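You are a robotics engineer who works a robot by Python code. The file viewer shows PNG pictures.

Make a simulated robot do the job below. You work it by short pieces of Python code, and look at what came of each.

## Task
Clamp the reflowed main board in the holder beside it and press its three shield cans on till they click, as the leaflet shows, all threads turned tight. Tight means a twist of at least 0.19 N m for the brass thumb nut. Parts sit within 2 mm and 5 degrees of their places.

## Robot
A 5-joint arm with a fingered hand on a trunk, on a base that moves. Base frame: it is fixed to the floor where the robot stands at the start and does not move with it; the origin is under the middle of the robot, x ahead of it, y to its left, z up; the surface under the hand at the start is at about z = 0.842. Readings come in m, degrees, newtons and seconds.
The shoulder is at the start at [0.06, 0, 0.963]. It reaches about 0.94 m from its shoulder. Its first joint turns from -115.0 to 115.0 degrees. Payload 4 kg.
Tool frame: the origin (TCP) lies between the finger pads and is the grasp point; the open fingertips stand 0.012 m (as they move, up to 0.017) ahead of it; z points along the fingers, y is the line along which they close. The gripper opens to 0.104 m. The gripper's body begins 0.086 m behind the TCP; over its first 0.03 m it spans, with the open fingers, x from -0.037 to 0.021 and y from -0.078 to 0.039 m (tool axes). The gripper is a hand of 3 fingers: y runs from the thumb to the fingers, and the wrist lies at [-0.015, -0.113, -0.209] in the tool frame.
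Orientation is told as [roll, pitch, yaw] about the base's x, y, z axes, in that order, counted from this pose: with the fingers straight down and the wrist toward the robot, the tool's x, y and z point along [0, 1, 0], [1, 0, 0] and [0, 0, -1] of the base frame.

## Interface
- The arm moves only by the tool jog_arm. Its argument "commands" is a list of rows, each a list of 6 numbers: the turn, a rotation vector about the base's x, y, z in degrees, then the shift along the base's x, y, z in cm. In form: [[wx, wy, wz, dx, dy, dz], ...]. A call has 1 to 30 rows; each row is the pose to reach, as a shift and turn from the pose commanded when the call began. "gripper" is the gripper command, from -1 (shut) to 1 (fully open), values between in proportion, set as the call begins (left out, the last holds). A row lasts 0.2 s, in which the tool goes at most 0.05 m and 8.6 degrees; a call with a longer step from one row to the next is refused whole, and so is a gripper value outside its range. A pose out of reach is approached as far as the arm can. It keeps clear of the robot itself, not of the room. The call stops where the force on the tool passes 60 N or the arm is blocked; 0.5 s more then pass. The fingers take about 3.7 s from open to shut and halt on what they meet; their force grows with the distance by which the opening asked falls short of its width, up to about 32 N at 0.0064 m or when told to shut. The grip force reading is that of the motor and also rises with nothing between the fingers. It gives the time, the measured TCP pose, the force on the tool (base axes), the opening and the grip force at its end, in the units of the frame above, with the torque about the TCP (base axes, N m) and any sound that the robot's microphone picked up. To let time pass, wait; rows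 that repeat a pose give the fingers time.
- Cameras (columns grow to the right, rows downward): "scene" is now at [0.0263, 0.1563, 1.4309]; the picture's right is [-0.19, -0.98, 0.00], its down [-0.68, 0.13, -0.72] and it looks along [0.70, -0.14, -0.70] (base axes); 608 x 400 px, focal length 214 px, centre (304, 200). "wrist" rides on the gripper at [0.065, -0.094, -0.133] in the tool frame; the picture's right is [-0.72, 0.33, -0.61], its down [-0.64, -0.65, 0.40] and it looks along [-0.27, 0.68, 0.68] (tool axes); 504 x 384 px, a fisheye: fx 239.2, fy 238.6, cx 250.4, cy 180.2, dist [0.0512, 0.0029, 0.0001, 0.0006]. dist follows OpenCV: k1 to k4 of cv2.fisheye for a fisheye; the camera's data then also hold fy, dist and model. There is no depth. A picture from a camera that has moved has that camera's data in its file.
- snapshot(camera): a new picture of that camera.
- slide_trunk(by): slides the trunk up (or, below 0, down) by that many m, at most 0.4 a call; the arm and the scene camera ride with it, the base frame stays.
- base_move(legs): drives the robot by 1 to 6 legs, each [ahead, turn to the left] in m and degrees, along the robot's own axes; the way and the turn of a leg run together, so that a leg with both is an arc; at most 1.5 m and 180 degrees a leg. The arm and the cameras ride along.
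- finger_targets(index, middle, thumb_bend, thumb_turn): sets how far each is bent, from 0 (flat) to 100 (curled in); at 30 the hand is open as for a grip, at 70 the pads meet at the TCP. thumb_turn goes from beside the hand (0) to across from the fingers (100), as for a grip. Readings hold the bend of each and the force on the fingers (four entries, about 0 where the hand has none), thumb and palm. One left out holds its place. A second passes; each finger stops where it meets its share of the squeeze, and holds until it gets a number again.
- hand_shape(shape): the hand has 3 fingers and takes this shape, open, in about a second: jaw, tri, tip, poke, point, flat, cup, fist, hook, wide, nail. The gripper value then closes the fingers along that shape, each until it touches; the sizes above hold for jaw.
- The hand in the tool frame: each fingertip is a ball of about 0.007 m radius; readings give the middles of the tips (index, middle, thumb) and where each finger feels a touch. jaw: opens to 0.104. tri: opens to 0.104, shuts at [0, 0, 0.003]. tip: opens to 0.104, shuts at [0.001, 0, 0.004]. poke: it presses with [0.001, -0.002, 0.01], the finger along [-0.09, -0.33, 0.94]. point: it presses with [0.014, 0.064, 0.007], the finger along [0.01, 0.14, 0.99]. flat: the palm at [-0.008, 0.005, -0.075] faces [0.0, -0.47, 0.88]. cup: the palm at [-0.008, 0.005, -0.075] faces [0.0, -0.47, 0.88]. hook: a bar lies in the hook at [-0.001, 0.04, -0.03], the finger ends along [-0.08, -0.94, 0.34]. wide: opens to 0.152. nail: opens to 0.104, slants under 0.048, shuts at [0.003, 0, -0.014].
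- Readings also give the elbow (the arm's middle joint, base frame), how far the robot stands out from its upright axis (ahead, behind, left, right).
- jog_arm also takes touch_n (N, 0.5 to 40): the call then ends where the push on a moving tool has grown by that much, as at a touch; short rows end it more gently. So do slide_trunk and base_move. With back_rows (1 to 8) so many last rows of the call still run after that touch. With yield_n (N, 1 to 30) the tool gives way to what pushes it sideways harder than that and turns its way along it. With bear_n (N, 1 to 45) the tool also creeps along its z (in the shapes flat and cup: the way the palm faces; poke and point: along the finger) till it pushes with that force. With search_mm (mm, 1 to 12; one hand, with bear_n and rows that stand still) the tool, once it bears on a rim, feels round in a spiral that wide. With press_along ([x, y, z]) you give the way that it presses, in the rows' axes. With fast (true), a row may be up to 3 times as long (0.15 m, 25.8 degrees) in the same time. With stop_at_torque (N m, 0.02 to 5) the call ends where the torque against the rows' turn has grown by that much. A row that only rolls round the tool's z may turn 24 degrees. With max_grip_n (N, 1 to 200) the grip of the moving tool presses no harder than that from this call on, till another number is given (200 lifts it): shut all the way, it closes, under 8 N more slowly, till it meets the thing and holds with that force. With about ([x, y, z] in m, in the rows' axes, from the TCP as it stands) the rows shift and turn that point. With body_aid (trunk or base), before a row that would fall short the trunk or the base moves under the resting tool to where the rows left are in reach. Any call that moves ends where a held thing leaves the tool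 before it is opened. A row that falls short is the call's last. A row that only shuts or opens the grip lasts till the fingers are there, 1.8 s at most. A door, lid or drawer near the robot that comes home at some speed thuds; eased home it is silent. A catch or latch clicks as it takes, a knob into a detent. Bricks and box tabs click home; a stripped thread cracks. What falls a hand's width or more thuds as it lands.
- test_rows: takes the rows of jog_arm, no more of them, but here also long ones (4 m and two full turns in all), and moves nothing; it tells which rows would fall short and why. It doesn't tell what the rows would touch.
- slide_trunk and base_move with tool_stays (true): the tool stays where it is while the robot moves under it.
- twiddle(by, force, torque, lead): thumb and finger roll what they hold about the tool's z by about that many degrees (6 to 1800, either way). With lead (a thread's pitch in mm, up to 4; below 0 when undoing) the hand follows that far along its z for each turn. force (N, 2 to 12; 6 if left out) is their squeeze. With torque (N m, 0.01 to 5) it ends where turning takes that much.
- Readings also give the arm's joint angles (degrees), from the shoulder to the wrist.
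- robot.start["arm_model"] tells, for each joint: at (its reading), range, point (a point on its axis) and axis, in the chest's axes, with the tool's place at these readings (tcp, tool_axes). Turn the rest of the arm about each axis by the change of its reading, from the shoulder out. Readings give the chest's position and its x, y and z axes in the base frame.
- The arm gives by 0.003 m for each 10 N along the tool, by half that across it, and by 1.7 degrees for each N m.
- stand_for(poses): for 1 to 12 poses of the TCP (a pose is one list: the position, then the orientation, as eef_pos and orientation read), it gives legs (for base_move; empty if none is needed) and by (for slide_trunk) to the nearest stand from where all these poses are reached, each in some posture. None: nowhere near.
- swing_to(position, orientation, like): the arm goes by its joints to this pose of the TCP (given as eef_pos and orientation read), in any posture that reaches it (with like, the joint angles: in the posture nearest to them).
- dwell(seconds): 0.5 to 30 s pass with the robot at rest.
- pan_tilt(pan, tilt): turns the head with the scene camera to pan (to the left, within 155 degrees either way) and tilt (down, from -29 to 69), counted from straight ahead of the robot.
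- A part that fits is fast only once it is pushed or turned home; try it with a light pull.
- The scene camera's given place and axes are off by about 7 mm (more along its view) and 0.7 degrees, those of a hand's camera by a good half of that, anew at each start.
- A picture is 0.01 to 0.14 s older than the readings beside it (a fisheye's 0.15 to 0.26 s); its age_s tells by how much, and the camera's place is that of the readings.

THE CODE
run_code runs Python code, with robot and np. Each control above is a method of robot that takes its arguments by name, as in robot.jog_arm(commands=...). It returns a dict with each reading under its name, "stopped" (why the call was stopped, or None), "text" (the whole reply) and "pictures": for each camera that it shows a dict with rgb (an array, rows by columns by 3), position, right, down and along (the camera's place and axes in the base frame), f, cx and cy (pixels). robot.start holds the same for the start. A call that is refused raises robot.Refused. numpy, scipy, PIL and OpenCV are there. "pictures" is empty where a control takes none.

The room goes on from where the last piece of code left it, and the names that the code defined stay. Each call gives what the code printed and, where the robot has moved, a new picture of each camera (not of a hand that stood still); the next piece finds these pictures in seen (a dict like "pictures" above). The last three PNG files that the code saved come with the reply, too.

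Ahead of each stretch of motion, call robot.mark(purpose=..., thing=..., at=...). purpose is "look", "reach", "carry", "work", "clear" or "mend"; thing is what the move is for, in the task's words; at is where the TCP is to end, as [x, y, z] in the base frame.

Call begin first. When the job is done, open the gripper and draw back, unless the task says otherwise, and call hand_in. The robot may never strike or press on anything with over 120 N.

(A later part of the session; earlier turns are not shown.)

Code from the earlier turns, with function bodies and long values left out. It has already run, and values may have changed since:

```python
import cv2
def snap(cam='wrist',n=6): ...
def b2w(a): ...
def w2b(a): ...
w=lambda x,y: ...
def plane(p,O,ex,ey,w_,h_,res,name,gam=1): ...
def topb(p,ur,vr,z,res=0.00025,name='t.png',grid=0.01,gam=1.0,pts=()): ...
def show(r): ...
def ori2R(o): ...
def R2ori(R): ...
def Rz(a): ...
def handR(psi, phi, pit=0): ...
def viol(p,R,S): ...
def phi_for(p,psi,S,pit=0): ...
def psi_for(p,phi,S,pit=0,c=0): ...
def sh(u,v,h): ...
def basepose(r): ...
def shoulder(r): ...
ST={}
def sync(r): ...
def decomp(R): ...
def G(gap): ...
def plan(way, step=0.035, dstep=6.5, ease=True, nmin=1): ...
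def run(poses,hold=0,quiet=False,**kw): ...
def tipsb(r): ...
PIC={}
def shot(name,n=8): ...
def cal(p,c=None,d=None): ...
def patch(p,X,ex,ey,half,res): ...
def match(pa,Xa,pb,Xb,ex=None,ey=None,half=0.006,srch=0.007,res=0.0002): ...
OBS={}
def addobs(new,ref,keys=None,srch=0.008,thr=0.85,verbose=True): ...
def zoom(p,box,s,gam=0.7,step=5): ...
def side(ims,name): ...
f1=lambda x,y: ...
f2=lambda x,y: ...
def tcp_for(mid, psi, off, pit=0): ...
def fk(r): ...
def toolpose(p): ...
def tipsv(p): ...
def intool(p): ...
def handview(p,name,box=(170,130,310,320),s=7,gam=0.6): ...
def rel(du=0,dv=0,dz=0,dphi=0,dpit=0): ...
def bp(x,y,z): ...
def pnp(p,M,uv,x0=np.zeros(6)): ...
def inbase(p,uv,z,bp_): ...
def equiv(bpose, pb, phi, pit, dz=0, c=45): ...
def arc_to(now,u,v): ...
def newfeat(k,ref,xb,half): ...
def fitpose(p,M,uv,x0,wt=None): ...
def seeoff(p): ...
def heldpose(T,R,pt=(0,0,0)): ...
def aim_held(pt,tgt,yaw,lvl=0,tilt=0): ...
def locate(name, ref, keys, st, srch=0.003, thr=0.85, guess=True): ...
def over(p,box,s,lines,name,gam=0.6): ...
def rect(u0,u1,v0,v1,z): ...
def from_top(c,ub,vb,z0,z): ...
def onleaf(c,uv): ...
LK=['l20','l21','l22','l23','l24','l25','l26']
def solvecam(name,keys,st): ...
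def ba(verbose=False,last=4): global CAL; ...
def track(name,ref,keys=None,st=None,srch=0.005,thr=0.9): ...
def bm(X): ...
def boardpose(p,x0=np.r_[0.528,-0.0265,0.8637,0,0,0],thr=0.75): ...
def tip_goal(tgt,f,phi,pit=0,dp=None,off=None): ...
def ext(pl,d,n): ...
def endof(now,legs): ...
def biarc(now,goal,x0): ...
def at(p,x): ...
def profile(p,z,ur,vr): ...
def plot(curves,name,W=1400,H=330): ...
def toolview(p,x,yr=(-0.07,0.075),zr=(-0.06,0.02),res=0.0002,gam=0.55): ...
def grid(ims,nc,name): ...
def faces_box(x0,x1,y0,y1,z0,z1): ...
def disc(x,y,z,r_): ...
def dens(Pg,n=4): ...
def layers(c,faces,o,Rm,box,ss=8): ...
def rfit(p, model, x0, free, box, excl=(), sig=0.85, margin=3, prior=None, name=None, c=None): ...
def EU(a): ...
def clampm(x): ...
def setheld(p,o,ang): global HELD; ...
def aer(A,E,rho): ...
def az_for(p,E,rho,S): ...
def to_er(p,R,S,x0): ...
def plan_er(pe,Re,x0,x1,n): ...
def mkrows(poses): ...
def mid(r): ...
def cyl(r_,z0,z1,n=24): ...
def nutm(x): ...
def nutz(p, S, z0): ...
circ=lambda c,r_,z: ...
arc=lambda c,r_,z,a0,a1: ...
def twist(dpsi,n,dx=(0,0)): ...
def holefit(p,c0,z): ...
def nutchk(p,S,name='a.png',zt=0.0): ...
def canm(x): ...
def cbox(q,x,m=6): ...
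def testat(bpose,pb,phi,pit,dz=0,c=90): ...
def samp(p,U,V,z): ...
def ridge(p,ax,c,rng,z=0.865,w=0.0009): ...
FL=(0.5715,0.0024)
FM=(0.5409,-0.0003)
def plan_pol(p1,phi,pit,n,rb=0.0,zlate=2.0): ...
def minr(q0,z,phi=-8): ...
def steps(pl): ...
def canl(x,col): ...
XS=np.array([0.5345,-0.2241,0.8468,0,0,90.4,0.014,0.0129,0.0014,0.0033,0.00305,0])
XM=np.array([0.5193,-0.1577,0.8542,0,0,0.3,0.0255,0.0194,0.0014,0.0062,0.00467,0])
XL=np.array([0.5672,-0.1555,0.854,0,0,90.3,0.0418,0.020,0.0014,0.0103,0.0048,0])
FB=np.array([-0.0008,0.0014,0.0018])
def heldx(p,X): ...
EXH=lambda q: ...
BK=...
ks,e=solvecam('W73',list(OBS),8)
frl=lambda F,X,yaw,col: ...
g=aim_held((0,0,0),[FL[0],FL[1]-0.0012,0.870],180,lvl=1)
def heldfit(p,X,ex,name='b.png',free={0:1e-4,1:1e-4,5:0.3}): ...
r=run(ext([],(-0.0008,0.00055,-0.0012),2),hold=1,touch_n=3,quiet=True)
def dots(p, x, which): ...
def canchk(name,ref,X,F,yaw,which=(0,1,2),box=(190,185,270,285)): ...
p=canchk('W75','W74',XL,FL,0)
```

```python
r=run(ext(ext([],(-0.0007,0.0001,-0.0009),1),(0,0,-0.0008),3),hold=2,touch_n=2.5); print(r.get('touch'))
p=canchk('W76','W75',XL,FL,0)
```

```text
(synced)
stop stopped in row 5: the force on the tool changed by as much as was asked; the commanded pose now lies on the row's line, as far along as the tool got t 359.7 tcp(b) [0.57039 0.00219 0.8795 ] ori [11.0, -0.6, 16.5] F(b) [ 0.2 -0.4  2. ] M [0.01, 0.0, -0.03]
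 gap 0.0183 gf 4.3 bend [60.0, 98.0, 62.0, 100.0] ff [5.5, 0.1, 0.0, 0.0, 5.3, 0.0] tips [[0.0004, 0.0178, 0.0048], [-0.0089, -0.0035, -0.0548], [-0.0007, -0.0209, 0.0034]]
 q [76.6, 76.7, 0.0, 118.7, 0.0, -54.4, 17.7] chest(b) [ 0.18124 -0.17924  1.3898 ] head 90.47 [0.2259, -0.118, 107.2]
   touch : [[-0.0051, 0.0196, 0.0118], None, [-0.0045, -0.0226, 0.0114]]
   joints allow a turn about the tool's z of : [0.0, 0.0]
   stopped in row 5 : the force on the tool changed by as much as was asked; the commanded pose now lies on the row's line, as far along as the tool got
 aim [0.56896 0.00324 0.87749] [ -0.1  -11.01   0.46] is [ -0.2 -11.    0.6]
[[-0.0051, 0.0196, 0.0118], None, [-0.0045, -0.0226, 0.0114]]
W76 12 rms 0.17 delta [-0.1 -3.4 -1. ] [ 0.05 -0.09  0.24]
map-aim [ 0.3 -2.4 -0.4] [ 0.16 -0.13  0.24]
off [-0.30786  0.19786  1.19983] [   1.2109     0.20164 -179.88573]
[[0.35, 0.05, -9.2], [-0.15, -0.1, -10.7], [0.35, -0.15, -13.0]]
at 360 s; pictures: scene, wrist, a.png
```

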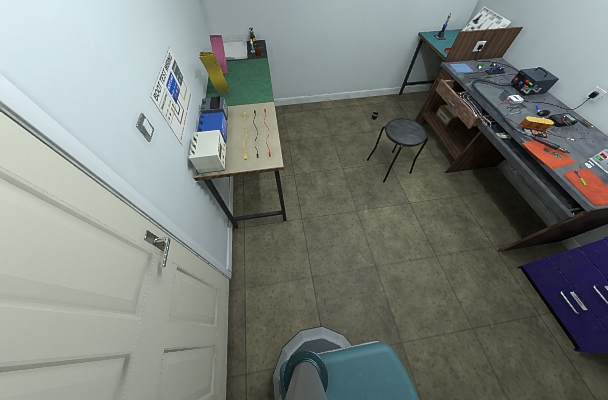

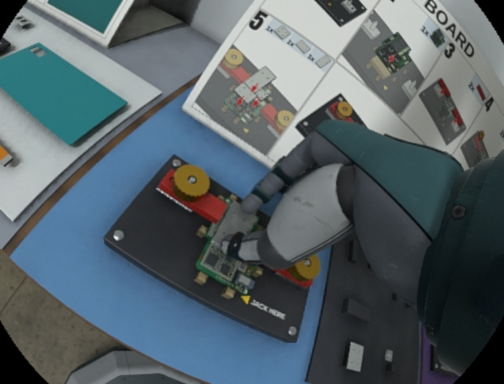

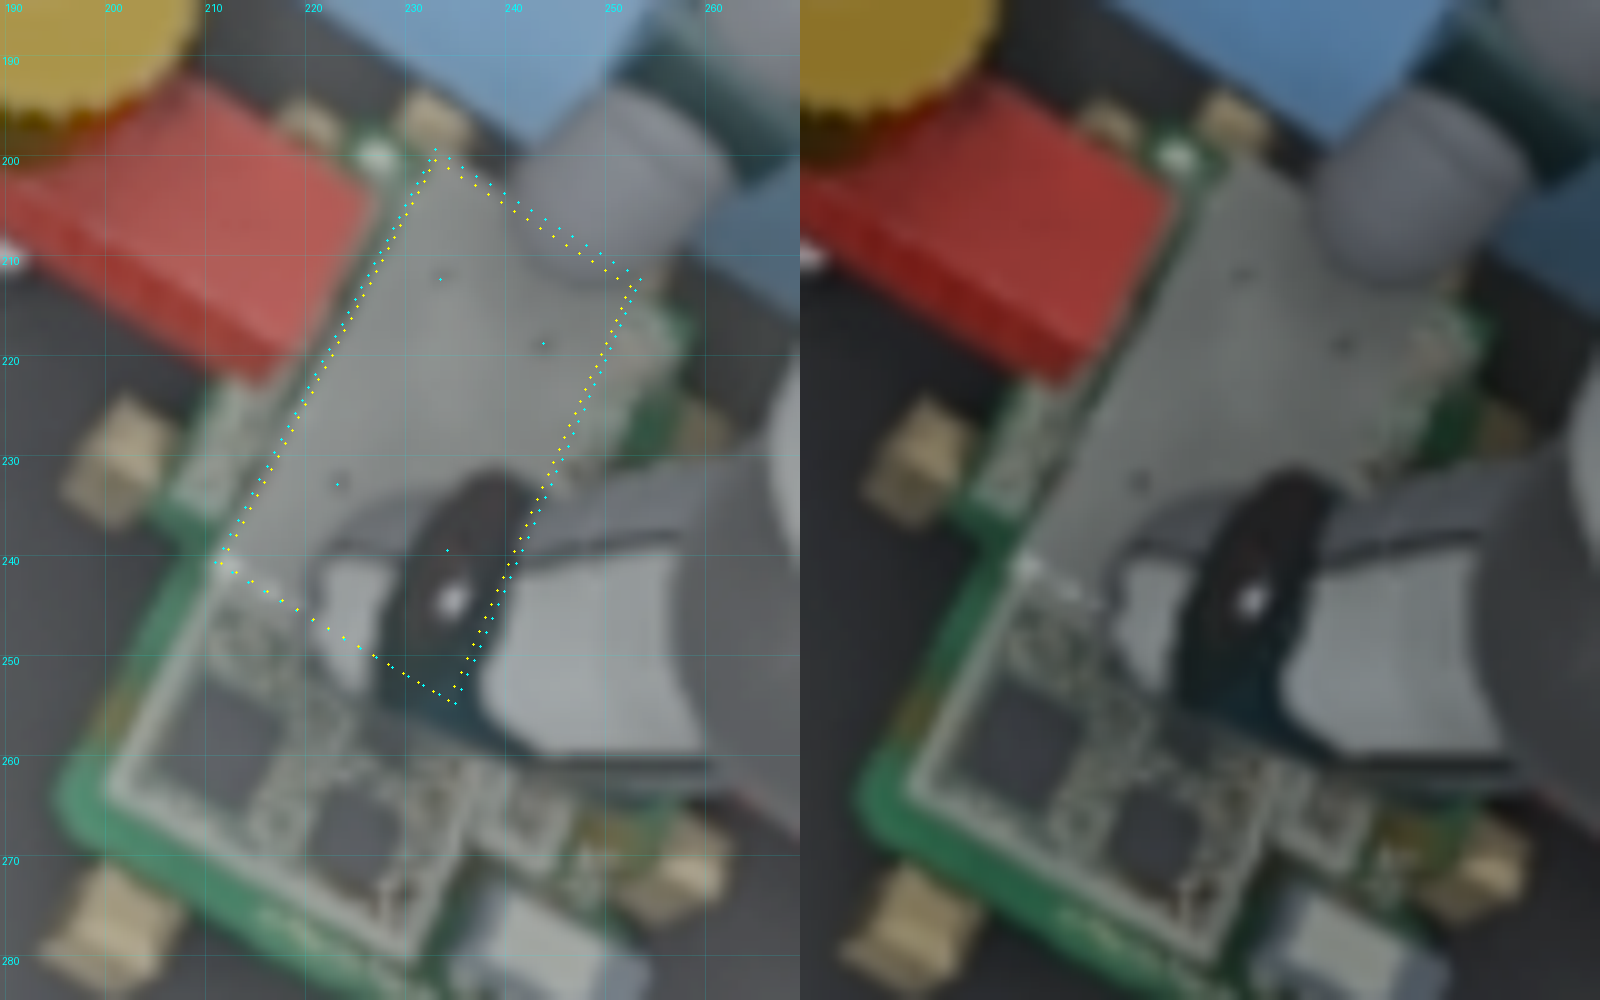

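```python
robot.mark(purpose='work',thing='large shield can',at=list(map(float,ST['p']-[0,0,0.002])))
r=run(ext([],(0,0,-0.0006),9),hold=0,touch_n=12); print(r['text'])
p=canchk('W77','W76',XL,FL,0)
```

```text
(synced)
stop stopped in row 9: the force on the tool changed by as much as was asked; the commanded pose now lies on the row's line, as far along as the tool got t 362.3 tcp(b) [0.57049 0.00184 0.8793 ] ori [11.0, -0.7, 16.5] F(b) [-0.1  0.8  1.5] M [0.01, 0.01, 0.01]
 gap 0.0183 gf 4.5 bend [60.0, 98.0, 62.0, 100.0] ff [5.9, 0.0, 0.0, 0.0, 5.8, 0.1] tips [[0.0004, 0.0178, 0.0048], [-0.0089, -0.0035, -0.0548], [0.0001, -0.0216, 0.003]]
 q [76.7, 76.7, 0.0, 118.7, 0.0, -54.3, 17.7] chest(b) [ 0.18224 -0.17902  1.3898 ] head 90.47 [0.2259, -0.118, 107.2]
   touch : [[-0.0044, 0.0181, 0.0122], None, [-0.0048, -0.0223, 0.0118]]
   joints allow a turn about the tool's z of : [0.0, 0.0]
   stopped in row 9 : the force on the tool changed by as much as was asked; the commanded pose now lies on the row's line, as far along as the tool got
 aim [0.57039 0.00219 0.8741 ] [ -0.23 -11.     0.6 ] is [ -0.2 -11.    0.7]
time_s: 362.3
eef_pos: [0.5459, 0.1657, 0.8793]
orientation: [11.0, -0.7, 16.5]
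force: [-0.3, 0.7, 1.5]
moment: [0.01, 0.01, 0.01]
finger_gap: 0.0183
grasp_force: 4.5
shape: tip
bend: [60.0, 98.0, 62.0, 100.0]
finger forces: [5.9, 0.0, 0.0, 0.0, 5.8, 0.1]
fingertips: [[0.0004, 0.0178, 0.0048], [-0.0089, -0.0035, -0.0548], [0.0001, -0.0216, 0.003]]
touch: [[-0.0044, 0.0181, 0.0122], -, [-0.0048, -0.0223, 0.0118]]
joint angles: [76.7, 76.7, 0.0, 118.7, 0.0, -54.3, 17.7]
elbow: [0.4975, 0.113, 1.4325]
joints allow a turn about the tool's z of: [0.0, 0.0]
trunk travel left (down, up): [-0.904, 0.086]
robot x, y, heading: [0.2259, -0.118, 107.2]
stands out: [0.286, 0.286, 0.326, 0.432]
chest position: [0.226, -0.1191, 1.3898]
chest axes: [[-0.2952, 0.9555, 0.0001], [-0.9555, -0.2952, -0.0002], [-0.0002, -0.0002, 1.0]]
head pan, tilt: [79.9, 57.9]
stopped in row 9: the force on the tool changed by as much as was asked; the commanded pose now lies on the row's line, as far along as the tool got
W77 12 rms 0.16 delta [ 0.5 -3.2 -1.1] [ 0.01 -0.05  0.26]
map-aim [ 0.8 -2.2 -0.6] [0.13 0.02 0.24]
off [0.29019 0.10959 0.76516] [   1.25024    0.15165 -179.88246]
[[0.4, -0.0, -8.7], [-0.1, -0.15, -10.6], [0.45, 0.05, -12.7]]
at 362 s; pictures: scene, wrist, a.png
```

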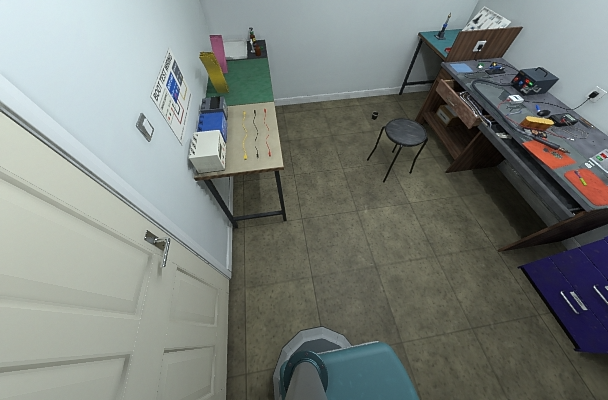

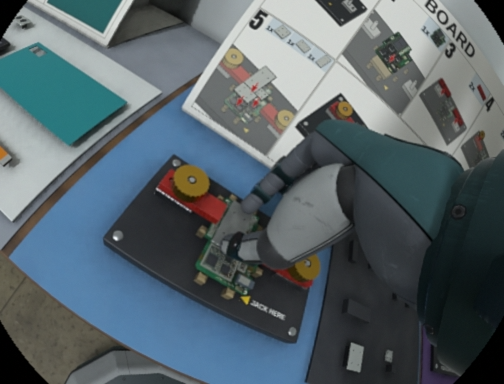

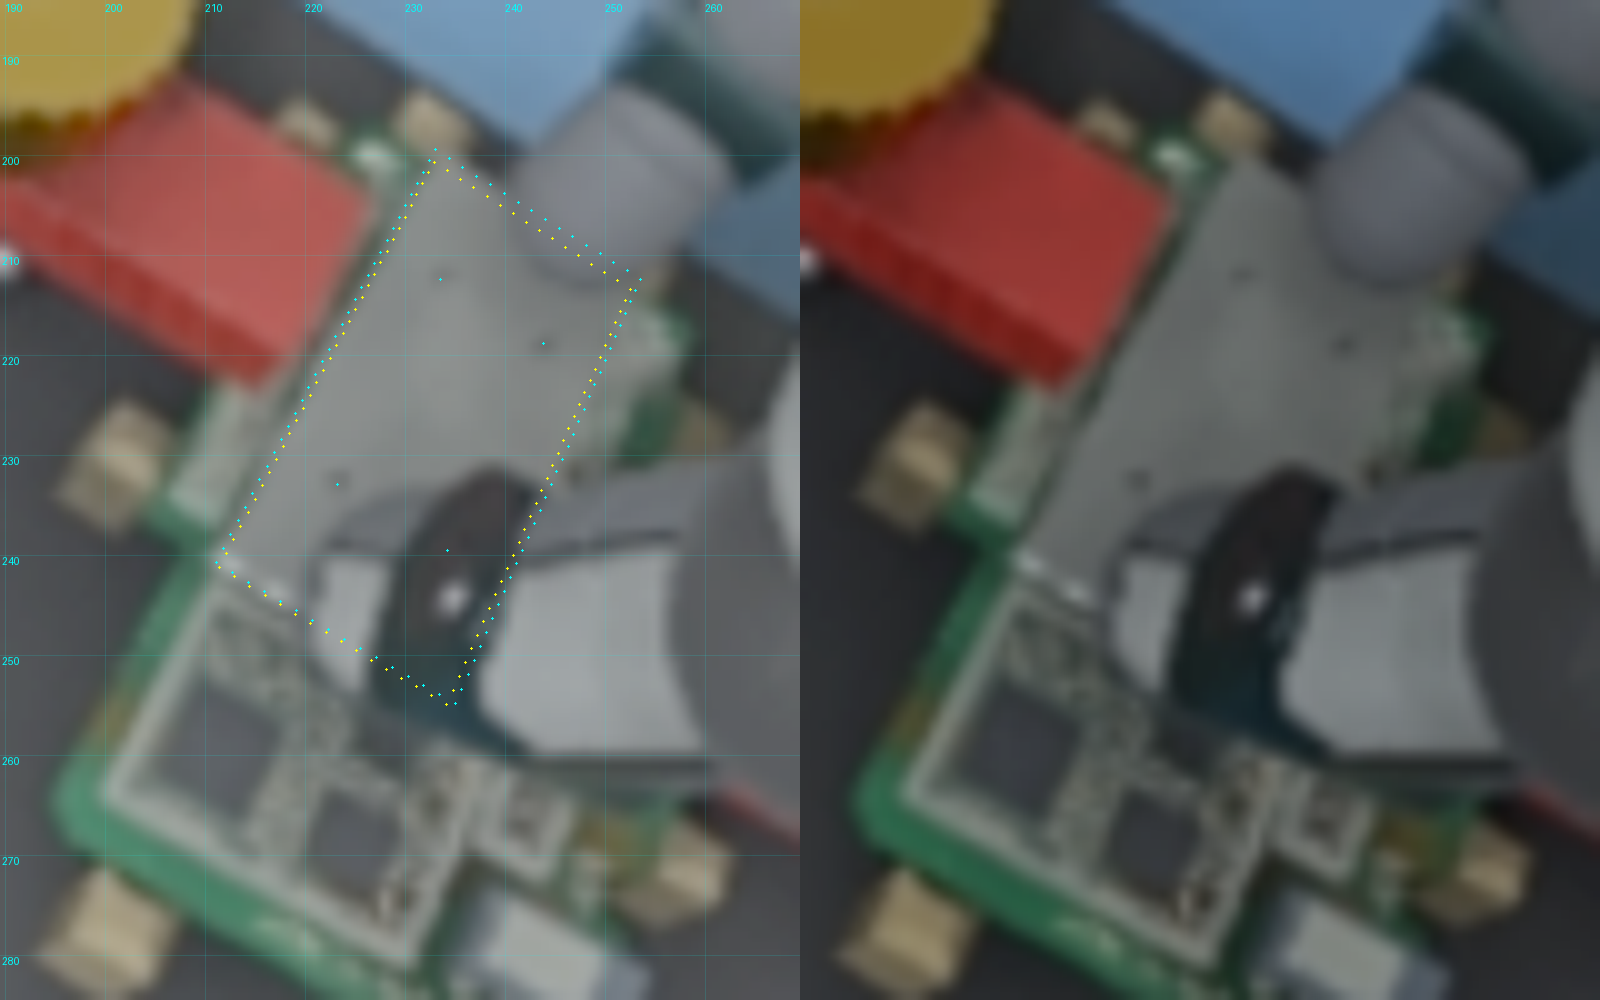

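```python
r=run([(ST['p'],ST['R'])],gripper=G(0.028),quiet=True); print(r['stopped'],r['force'],r['finger_gap'],r['finger forces'],r.get('sound'))
r=run(ext(ext([],(0,0,0.003),1),(0,0.0015,0.002),2),hold=1)
p=shot('W78'); track('W78','W77',None,8); xl=np.r_[FL,0.8655,0,0,180,XL[6:]]; print(dots(p,xl,(0,1,2,3)).tolist())
side([over(p,(190,185,270,285),10,canl(xl,'cyan'),None),zoom(p,(190,185,270,285),10,0.9,step=1000)],'a.png')
```

```text
None [0.3, -0.2, 0.8] 0.0264 [0.1, 0.0, 0.0, 0.0, 0.4, 0.0] None
stop None t 364.2 tcp(b) [0.56957 0.00504 0.8846 ] ori [11.3, -0.5, 16.5] F(b) [-0.2  0.4  0.1] M [-0.02, 0.02, 0.0]
 gap 0.0272 gf 0.1 bend [58.0, 93.0, 59.0, 100.0] ff [0.0, 0.1, 0.1, 0.0, 0.1, 0.1] tips [[0.0005, 0.022, 0.0041], [-0.0086, -0.0039, -0.0472], [0.0004, -0.0218, 0.004]]
 q [76.3, 75.7, 0.0, 119.5, 0.0, -54.1, 18.0] chest(b) [ 0.18271 -0.17885  1.3899 ] head 90.47 [0.2259, -0.118, 107.2]
   joints allow a turn about the tool's z of : [0.0, 0.0]
 aim [0.57049 0.00484 0.8863 ] [  0.15 -11.     0.7 ] is [ -0.2 -11.3   0.5]
W78 12 rms 0.18 delta [ 0.3 -5.2 -1.4] [ 0.06 -0.09  0.18]
map-aim [ 0.  -3.9 -2.6] [ 0.25  0.02 -0.06]
[[0.45, -0.3, -8.6], [0.5, -0.25, -17.6], [0.2, -0.2, -9.3], [1.25, 0.55, -3.7]]
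at 364 s; pictures: scene, wrist, a.png
```

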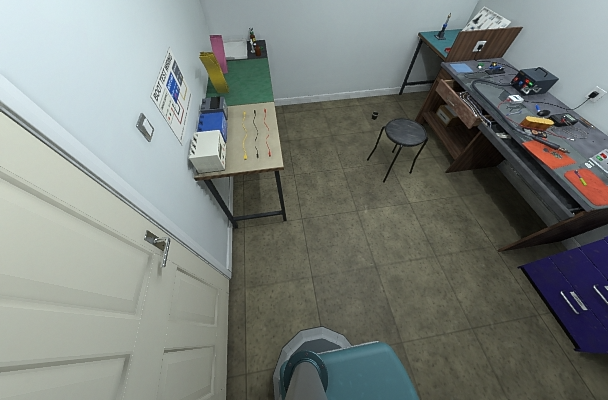

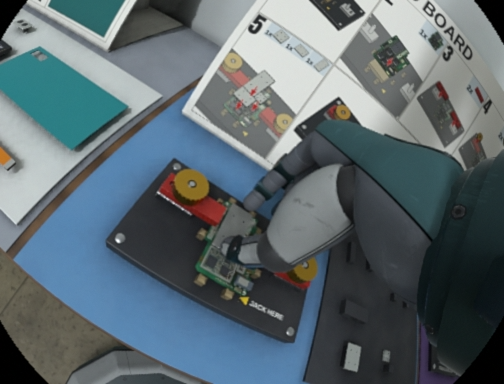

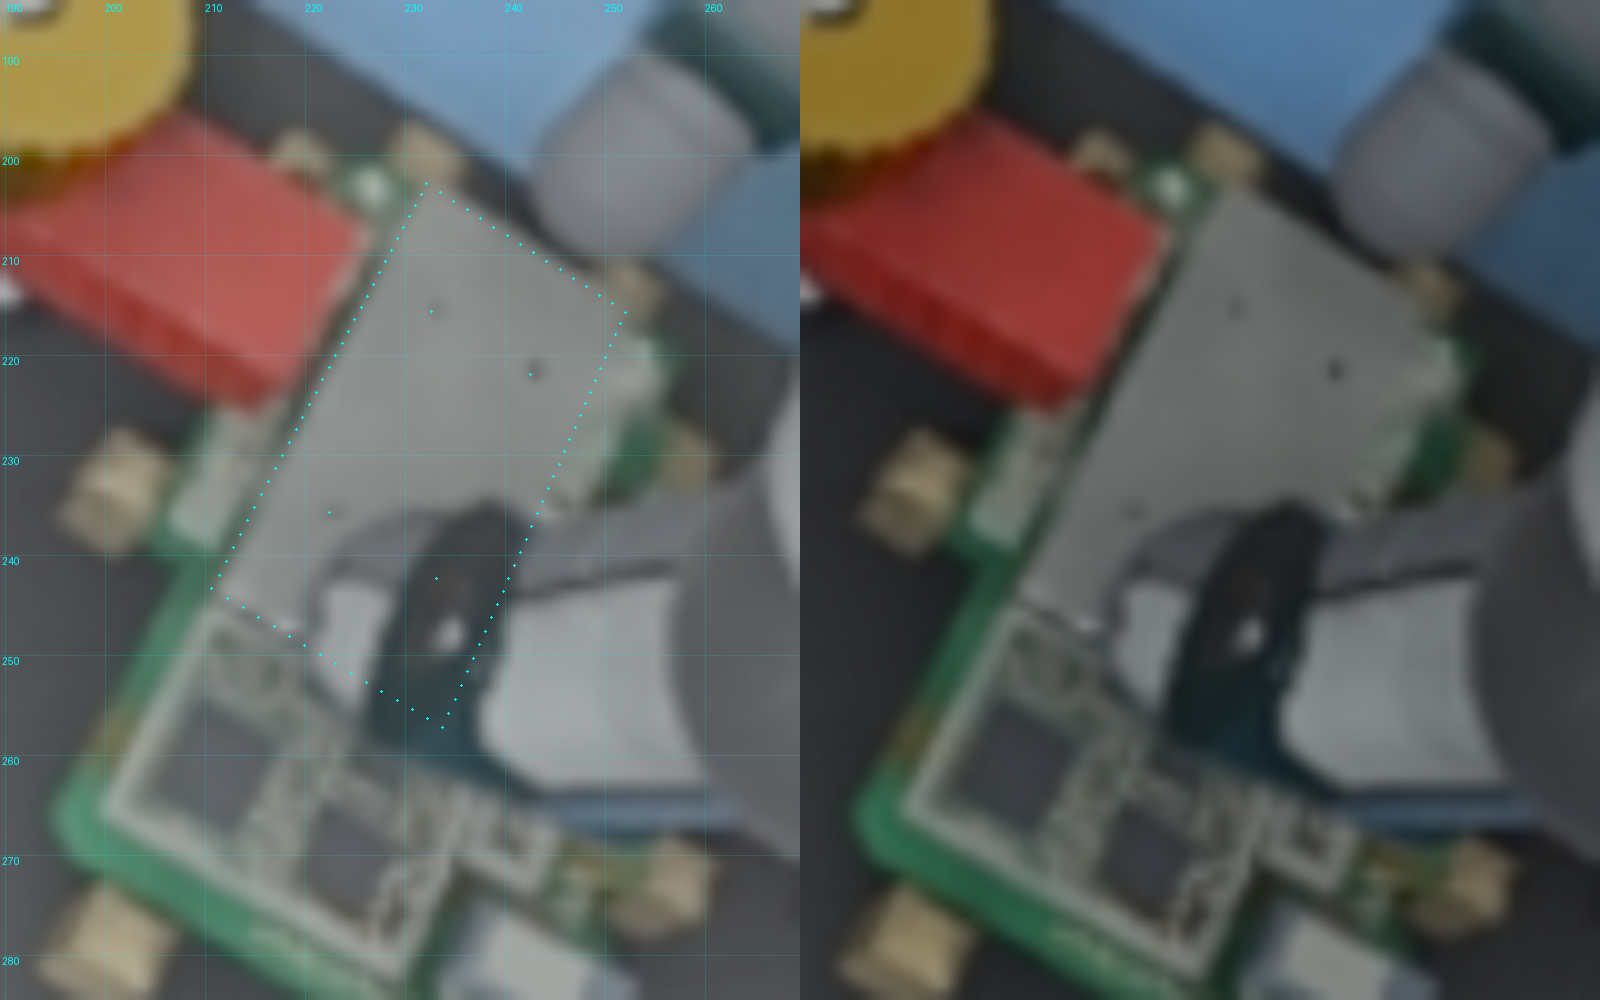

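```python
r=run(ext([],(0.0004,0.0005,0),2),hold=1,gripper=G(0.0125),quiet=True); print(r['finger_gap'],r['fingertips'],r['finger forces'])
r=run(ext(ext([],(0,0,-0.0016),3),(0,0,-0.0009),13),touch_n=22); print(r['text'])
p=shot('W79'); track('W79','W78',None,8); print(dots(p,xl,(0,1,2,3)).tolist())
side([over(p,(190,185,270,285),10,canl(xl,'cyan'),None),zoom(p,(190,185,270,285),10,0.9,step=1000)],'a.png')
```

```text
0.0132 [[0.001, 0.0121, 0.0033], [-0.009, -0.004, -0.0477], [-0.0004, -0.0142, 0.0027]] [0.0, 0.1, 0.0, 0.0, 0.1, 0.0]
(synced)
stop stopped in row 16: the force on the tool changed by as much as was asked; the commanded pose now lies on the row's line, as far along as the tool got t 369.0 tcp(b) [0.56997 0.00534 0.879  ] ori [11.0, -0.6, 17.0] F(b) [-0.3 -1.4 -0.2] M [-0.01, 0.0, -0.03]
 gap 0.0105 gf 4.8 bend [70.0, 98.0, 66.0, 100.0] ff [0.0, 0.0, 0.0, 0.0, 0.5, 0.0] tips [[0.0023, 0.0079, 0.0026], [-0.0087, -0.0025, -0.0545], [0.0003, -0.009, 0.0024]]
 q [76.1, 76.8, 0.0, 118.3, 0.0, -53.9, 17.7] chest(b) [ 0.18202 -0.17906  1.3897 ] head 90.46 [0.2259, -0.118, 107.2]
   touch : [None, None, [-0.0045, -0.0105, 0.01]]
   joints allow a turn about the tool's z of : [0.0, 0.0]
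   heard : snap
   stopped in row 16 : the force on the tool changed by as much as was asked; the commanded pose now lies on the row's line, as far along as the tool got
 aim [0.57129 0.00584 0.8698 ] [  0.27 -11.     0.7 ] is [  0.3 -11.    0.6]
time_s: 369.0
eef_pos: [0.5444, 0.1689, 0.879]
orientation: [11.0, -0.6, 17.0]
force: [0.1, -1.4, -0.2]
moment: [-0.01, 0.0, -0.03]
finger_gap: 0.0105
grasp_force: 4.8
shape: tip
bend: [70.0, 98.0, 66.0, 100.0]
finger forces: [0.0, 0.0, 0.0, 0.0, 0.5, 0.0]
fingertips: [[0.0023, 0.0079, 0.0026], [-0.0087, -0.0025, -0.0545], [0.0003, -0.009, 0.0024]]
touch: [-, -, [-0.0045, -0.0105, 0.01]]
joint angles: [76.1, 76.8, 0.0, 118.3, 0.0, -53.9, 17.7]
elbow: [0.4988, 0.113, 1.4335]
joints allow a turn about the tool's z of: [0.0, 0.0]
trunk travel left (down, up): [-0.904, 0.086]
robot x, y, heading: [0.2259, -0.118, 107.2]
stands out: [0.286, 0.286, 0.326, 0.432]
chest position: [0.2258, -0.1192, 1.3897]
chest axes: [[-0.2951, 0.9555, 0.0002], [-0.9555, -0.2951, -0.0005], [-0.0004, -0.0003, 1.0]]
head pan, tilt: [79.9, 57.9]
heard: snap
stopped in row 16: the force on the tool changed by as much as was asked; the commanded pose now lies on the row's line, as far along as the tool got
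W79 12 rms 0.18 delta [ 1.7 -3.4 -0.9] [0.02 0.09 0.24]
map-aim [ 2.  -1.5 -1.4] [0.11 0.13 0.25]
[[-1.25, -1.25, -1.5], [-0.55, -0.1, -13.2], [-1.05, -0.65, -17.2], [-0.05, -1.25, -6.8]]
at 369 s; pictures: scene, wrist, a.png
```

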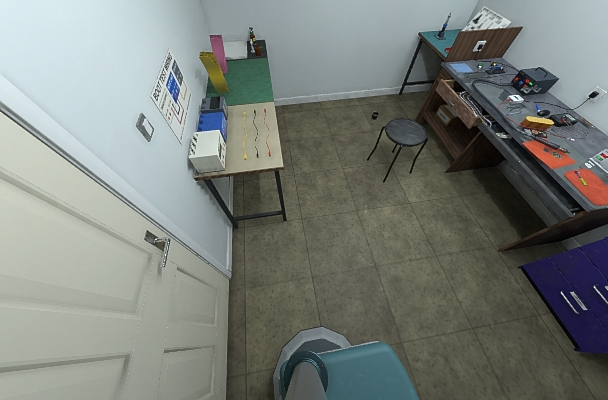

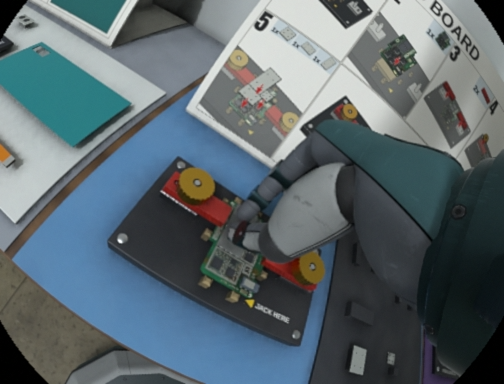

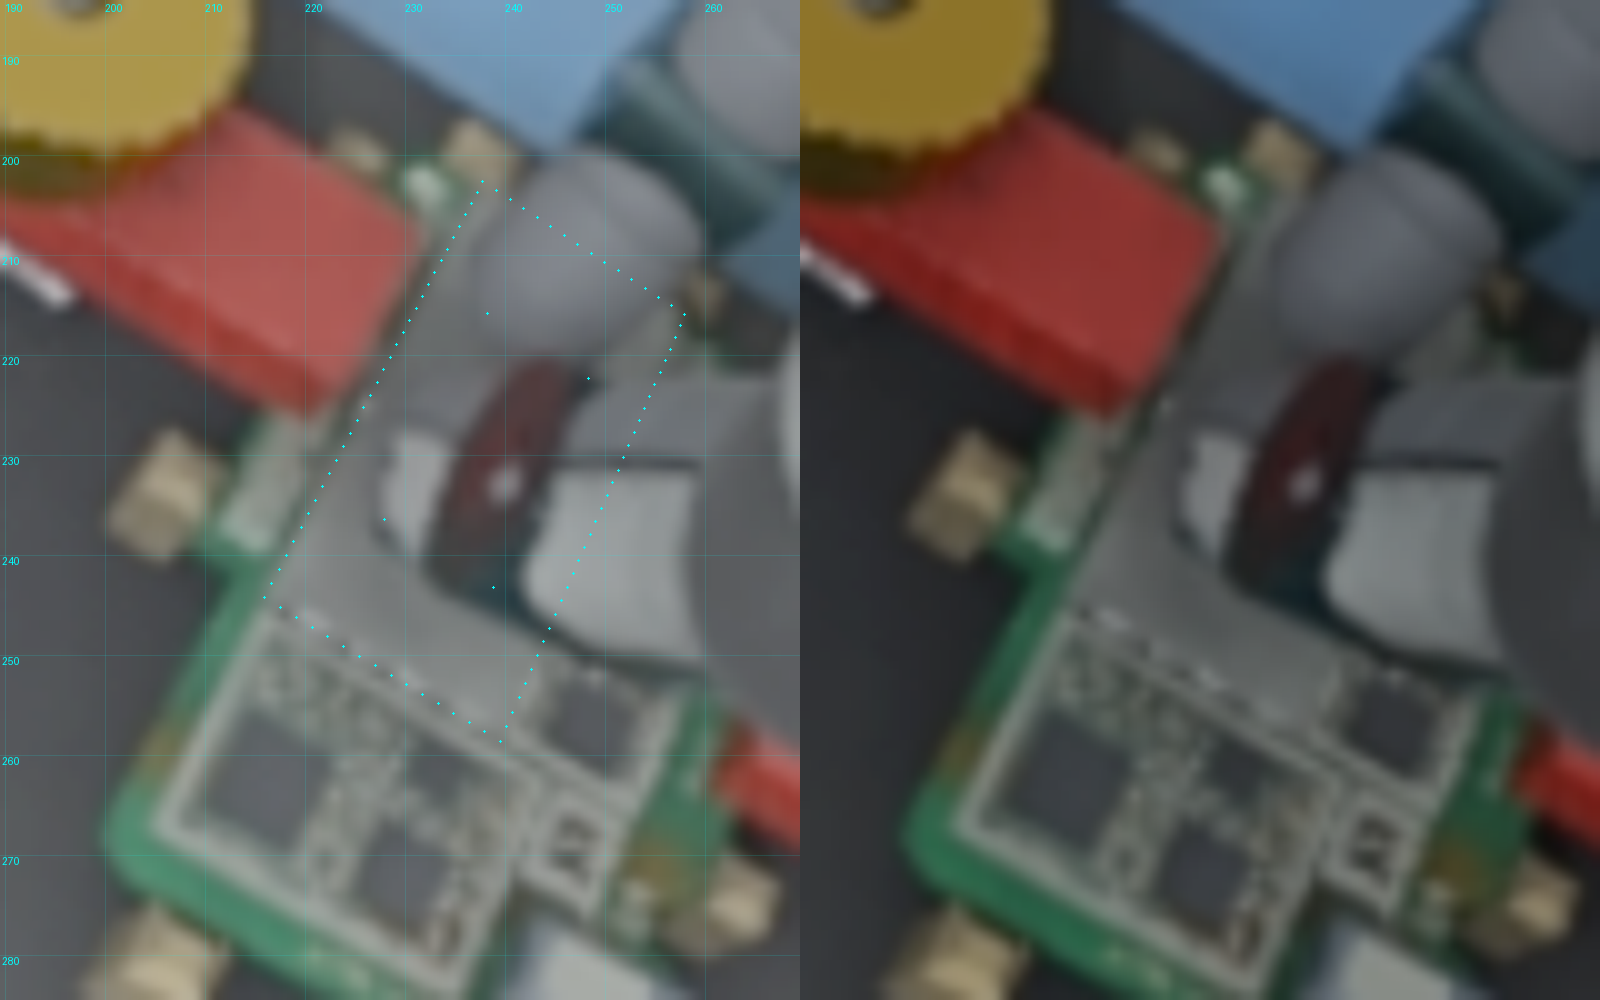

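```python
robot.mark(purpose='clear',thing='large shield can',at=list(map(float,ST['p']+[0,0,0.03])))
r=run(plan([rel(0,0,0.012),rel(-0.006,-0.012,0.033,2)],step=0.012),gripper=G(0.0125),quiet=True); print(r['stopped'],r['finger_gap'],r['fingertips'])
p=shot('W80'); track('W80','W78',None,8)
for z in (0.865,0.8655): xl[2]=z; print(z,dots(p,xl,(0,1,2,3)).tolist())
xl[2]=0.8652; side([over(p,(165,185,255,290),9,canl(xl,'cyan'),None),zoom(p,(165,185,255,290),9,0.9,step=1000)],'a.png')
```

```text
None 0.0161 [[0.0012, 0.0139, 0.0042], [-0.0082, -0.005, -0.0468], [-0.0002, -0.0136, 0.0018]]
W80 12 rms 0.17 delta [ 0.2 -3.1 -2.8] [ 0.26 -0.06  0.26]
map-aim [ 1.7 -1.  -4.4] [ 0.47 -0.01 -0.05]
0.865 [[0.25, -0.05, -14.0], [0.4, 0.2, -10.7], [0.45, -0.1, -14.0], [0.6, -0.1, -13.1]]
0.8655 [[-0.05, -0.0, -14.3], [0.15, 0.3, -11.0], [0.2, -0.05, -14.4], [0.35, -0.0, -13.8]]
at 371 s; pictures: scene, wrist, a.png
```

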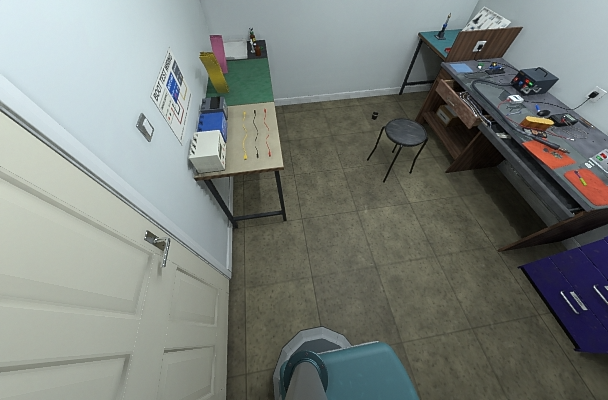

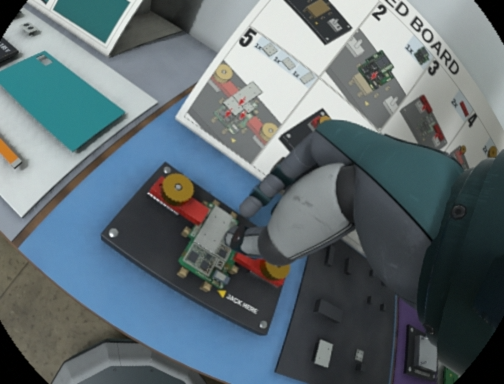

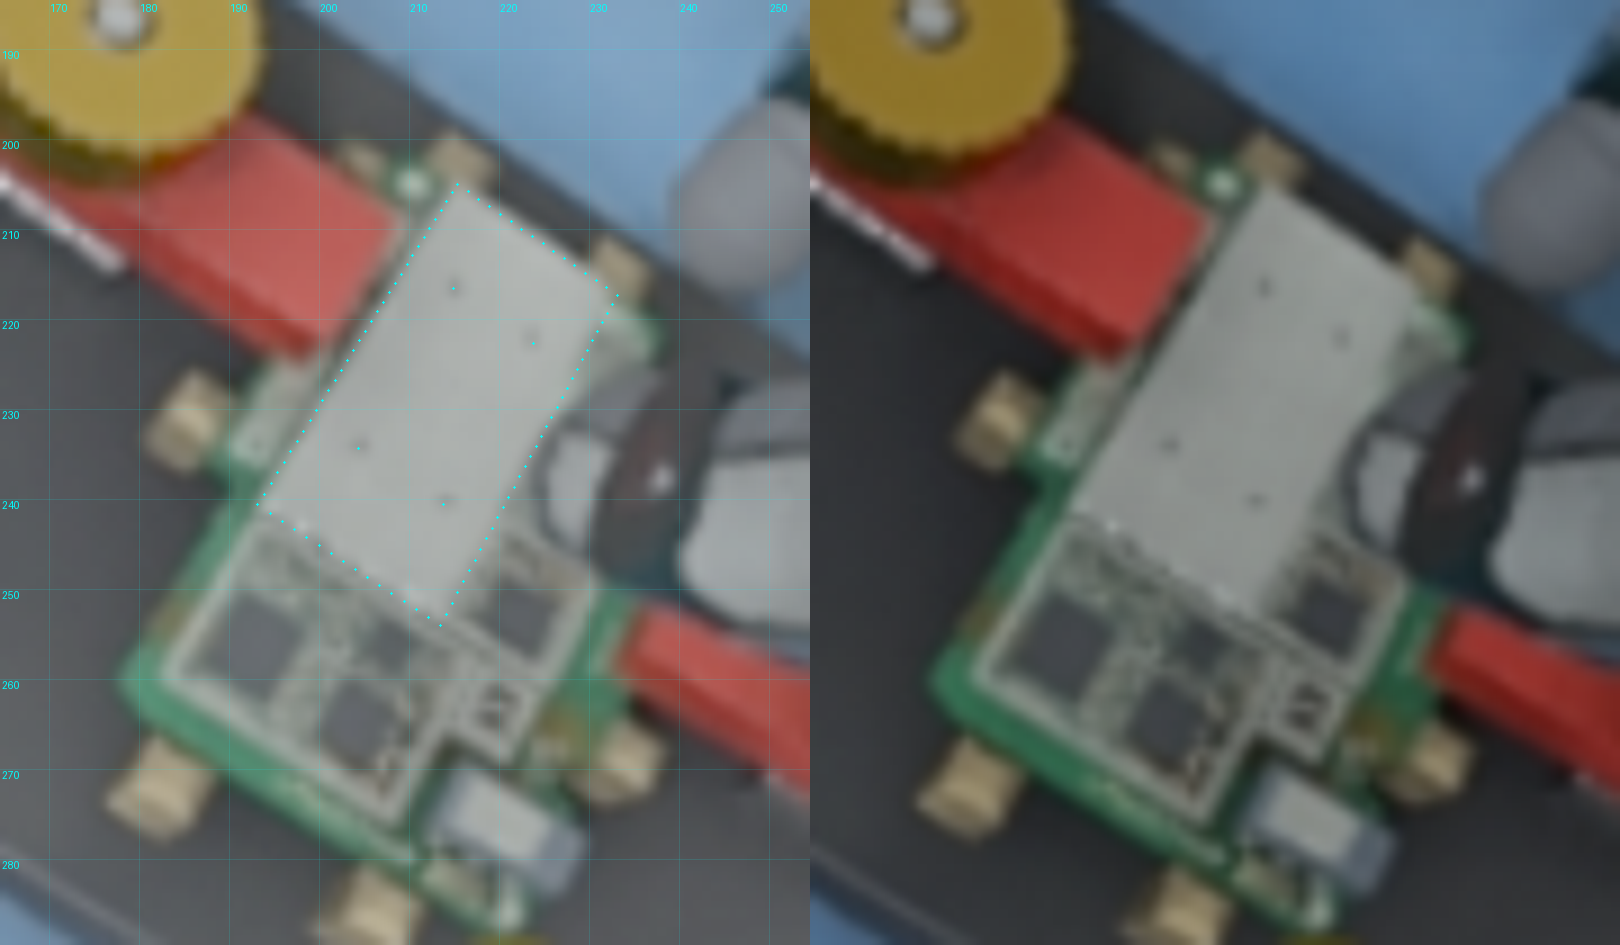

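```python
for i,d_ in enumerate(((1,1),(1,-1),(-1,1),(-1,-1))): pass
newfeat('L_far','W80',(FL[0]+0.0104,FL[1],0.8656),0.007); newfeat('L_near','W80',(FL[0]-0.0102,FL[1],0.8656),0.007)
robot.mark(purpose='reach',thing='medium shield can',at=list(map(float,b2w([XM[0],XM[1],0.866]))))
now=basepose(ST['r']); leg=arc_to(now,0.435,0.073); e=endof(now,[leg]); print(leg,e)
f=phi_for(b2w([XM[0],XM[1],0.86]),-89.7,sh(*e),0.6); psi,ps=equiv(e,[XM[0]-0.003,XM[1],0.895],f,0.6,0,-85); print(f,w2b(ps[0]))
pl=plan([rel(-0.05,-0.03,0),(*w2b(ps[0]),f,0.6)],step=0.035); t=robot.test_rows(commands=mkrows(pl))['text']; print(t[:90]); assert t.startswith('every')
r=run(pl,quiet=True); assert r['stopped'] is None
r=robot.base_move(legs=[leg]); sync(r); show(r)
p=shot('W81'); p['delta']=PIC['W68']['delta'].copy(); track('W81','W68',None,9,srch=0.009,thr=0.85); print(tipsv(p))
over(p,(170,170,300,300),7,canl(XM,'lime')+canl(XS,'yellow'),'a.png')
```

```text
[0.39701984168738635, -91.02494215301738] [ 0.435    0.073   -0.55481]
-1.2874128236977318 [ 0.41189 -0.09353  0.895  ]
every row is in reach
fingertips at the last pose, as now bent (base frame): [[0.435, 0.03
stop None t 376.7 tcp(b) [ 0.51542 -0.15839  0.8936 ] ori [1.4, -0.4, -73.1] F(b) [-0.4  0.   0.2] M [-0.01, 0.0, -0.01]
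 gap 0.0161 gf 0.1 bend [65.0, 93.0, 64.0, 100.0] ff [0.1, 0.1, 0.0, 0.0, 0.0, 0.1] tips [[0.0012, 0.0139, 0.0042], [-0.0082, -0.005, -0.0468], [-0.0002, -0.0136, 0.0018]]
 q [88.2, 85.6, 0.0, 139.4, 0.0, -82.5, 2.1] chest(b) [0.43173 0.07281 1.3905 ] head 0.06 [0.3919, 0.1926, 17.0]
   cut short : leg 1
W81 7 rms 0.3 delta [4.  1.9 0.9] [-0.09  0.04 -0.02]
map-aim [5.  0.6 1. ] [-0.11  0.08  0.02]
[[ 0.5218  -0.17167  0.89055]
 [ 0.51115 -0.15236  0.94115]
 [ 0.52024 -0.14416  0.89267]]
at 377 s; pictures: scene, wrist, a.png
```

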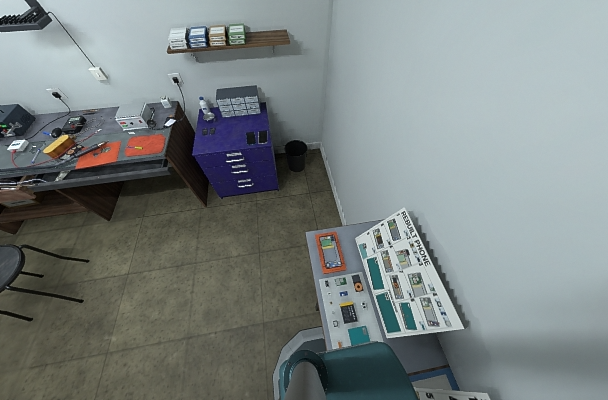

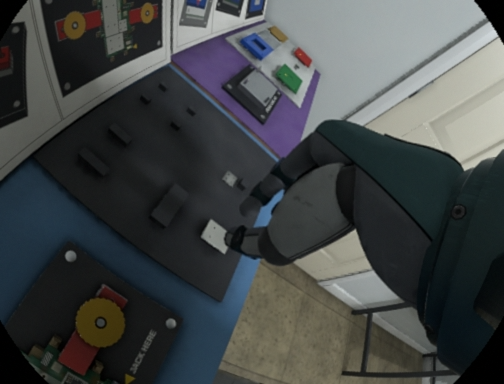

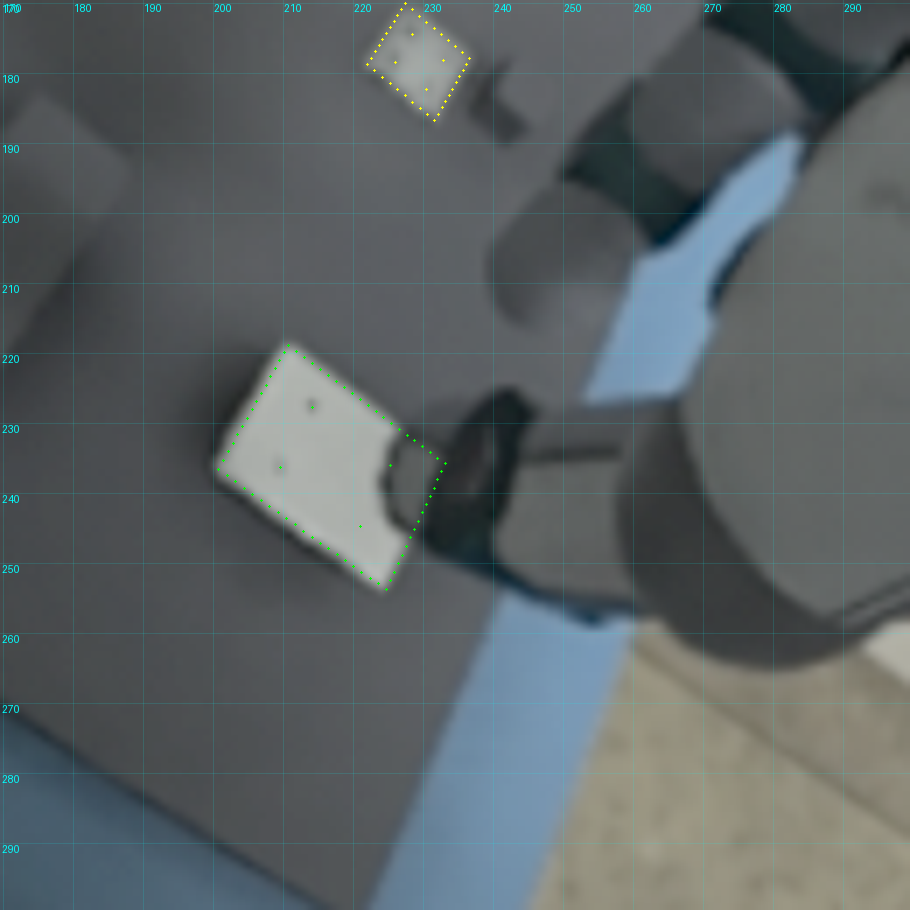

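```python
print(r['text'])
side([handview(PIC[n],None,box=(215,185,275,265),s=8) for n in ('W69','W79','W81')],'a.png')
```

```text
time_s: 376.7
eef_pos: [0.5392, -0.0036, 0.8936]
orientation: [1.4, -0.4, -73.1]
force: [-0.4, -0.1, 0.2]
moment: [-0.01, 0.0, -0.01]
finger_gap: 0.0161
grasp_force: 0.1
shape: tip
bend: [65.0, 93.0, 64.0, 100.0]
finger forces: [0.1, 0.1, 0.0, 0.0, 0.0, 0.1]
fingertips: [[0.0012, 0.0139, 0.0042], [-0.0082, -0.005, -0.0468], [-0.0002, -0.0136, 0.0018]]
joint angles: [88.2, 85.6, 0.0, 139.4, 0.0, -82.5, 2.1]
elbow: [0.5589, -0.1113, 1.3785]
trunk travel left (down, up): [-0.903, 0.087]
robot x, y, heading: [0.3919, 0.1926, 17.0]
stands out: [0.286, 0.286, 0.326, 0.413]
chest position: [0.3926, 0.1938, 1.3905]
chest axes: [[0.9575, 0.2883, -0.0001], [-0.2883, 0.9575, 0.0001], [0.0001, 0.0, 1.0]]
head pan, tilt: [79.9, 57.9]
cut short: leg 1
at 377 s; pictures: a.png
```

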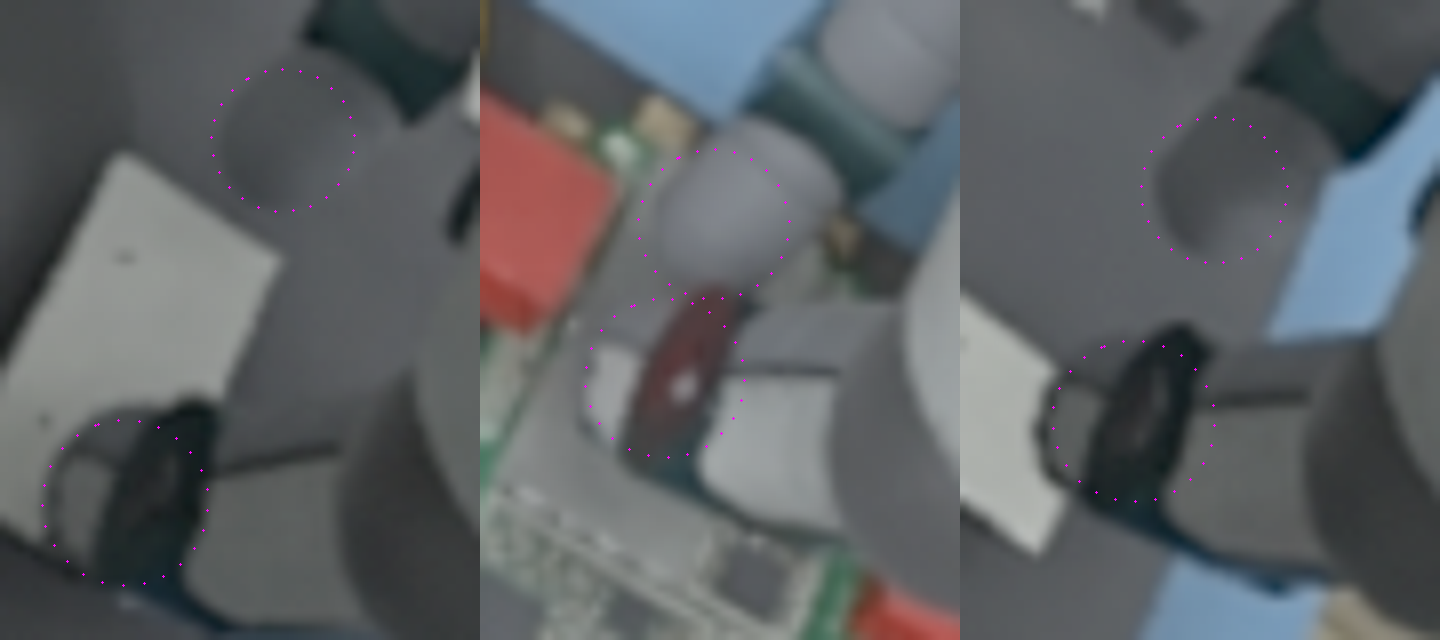

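```python
OFFC=np.array([-0.0003,-0.0005,0.011])+FB
g=tcp_for(np.array([XM[0],XM[1],XM[2]+0.004])-w2b(ST['dp']),-89.7,OFFC,0.6); print(g)
r=run(plan([g],step=0.01),hold=1,gripper=G(0.0095))
p=shot('W82'); track('W82','W81',None,9); print(tipsv(p),at(p,OFFC)-XM[:3], dots(p,XM,(0,1,2,3)).tolist())
side([over(p,(190,180,280,270),8,canl(XM,'cyan'),None),handview(p,None,box=(190,180,280,270),s=8)],'a.png')
```

```text
(np.float64(0.5151174787972491), np.float64(-0.15731123767268765), np.float64(0.8700094350340697), -1.141146110658887, 0.6)
stop None t 378.0 tcp(b) [ 0.51493 -0.15657  0.8703 ] ori [1.2, -0.6, -73.0] F(b) [-0.3 -0.1 -0.4] M [-0.04, -0.02, 0.01]
 gap 0.0108 gf 0.0 bend [66.0, 93.0, 66.0, 100.0] ff [0.0, 0.0, 0.0, 0.0, 0.0, 0.0] tips [[0.001, 0.0117, 0.0034], [-0.0082, -0.005, -0.0468], [-0.0002, -0.0122, 0.002]]
 q [88.2, 89.6, 0.0, 135.5, 0.0, -82.5, 2.0] chest(b) [0.43151 0.07277 1.3905 ] head 0.04 [0.3918, 0.1926, 16.9]
   joints allow a turn about the tool's z of : [0.0, 0.0]
 aim [ 0.51512 -0.15731  0.87001] [-89.7   -1.14   0.6 ] is [-89.7  -1.2   0.6]
W82 6 rms 0.28 delta [4.  0.3 0.5] [-0.18  0.03  0.17]
map-aim [ 4.8 -0.1  1.5] [ 0.02 -0.16  0.01]
[[ 0.52105 -0.1691   0.86823]
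 [ 0.51062 -0.15195  0.91804]
 [ 0.51969 -0.14519  0.86936]] [-0.00019 -0.0007   0.00447] [[0.8, 1.25, -2.7], [0.1, -0.15, -2.2], [0.05, 0.1, -9.6], [0.05, -0.2, -10.3]]
at 378 s; pictures: scene, wrist, a.png
```

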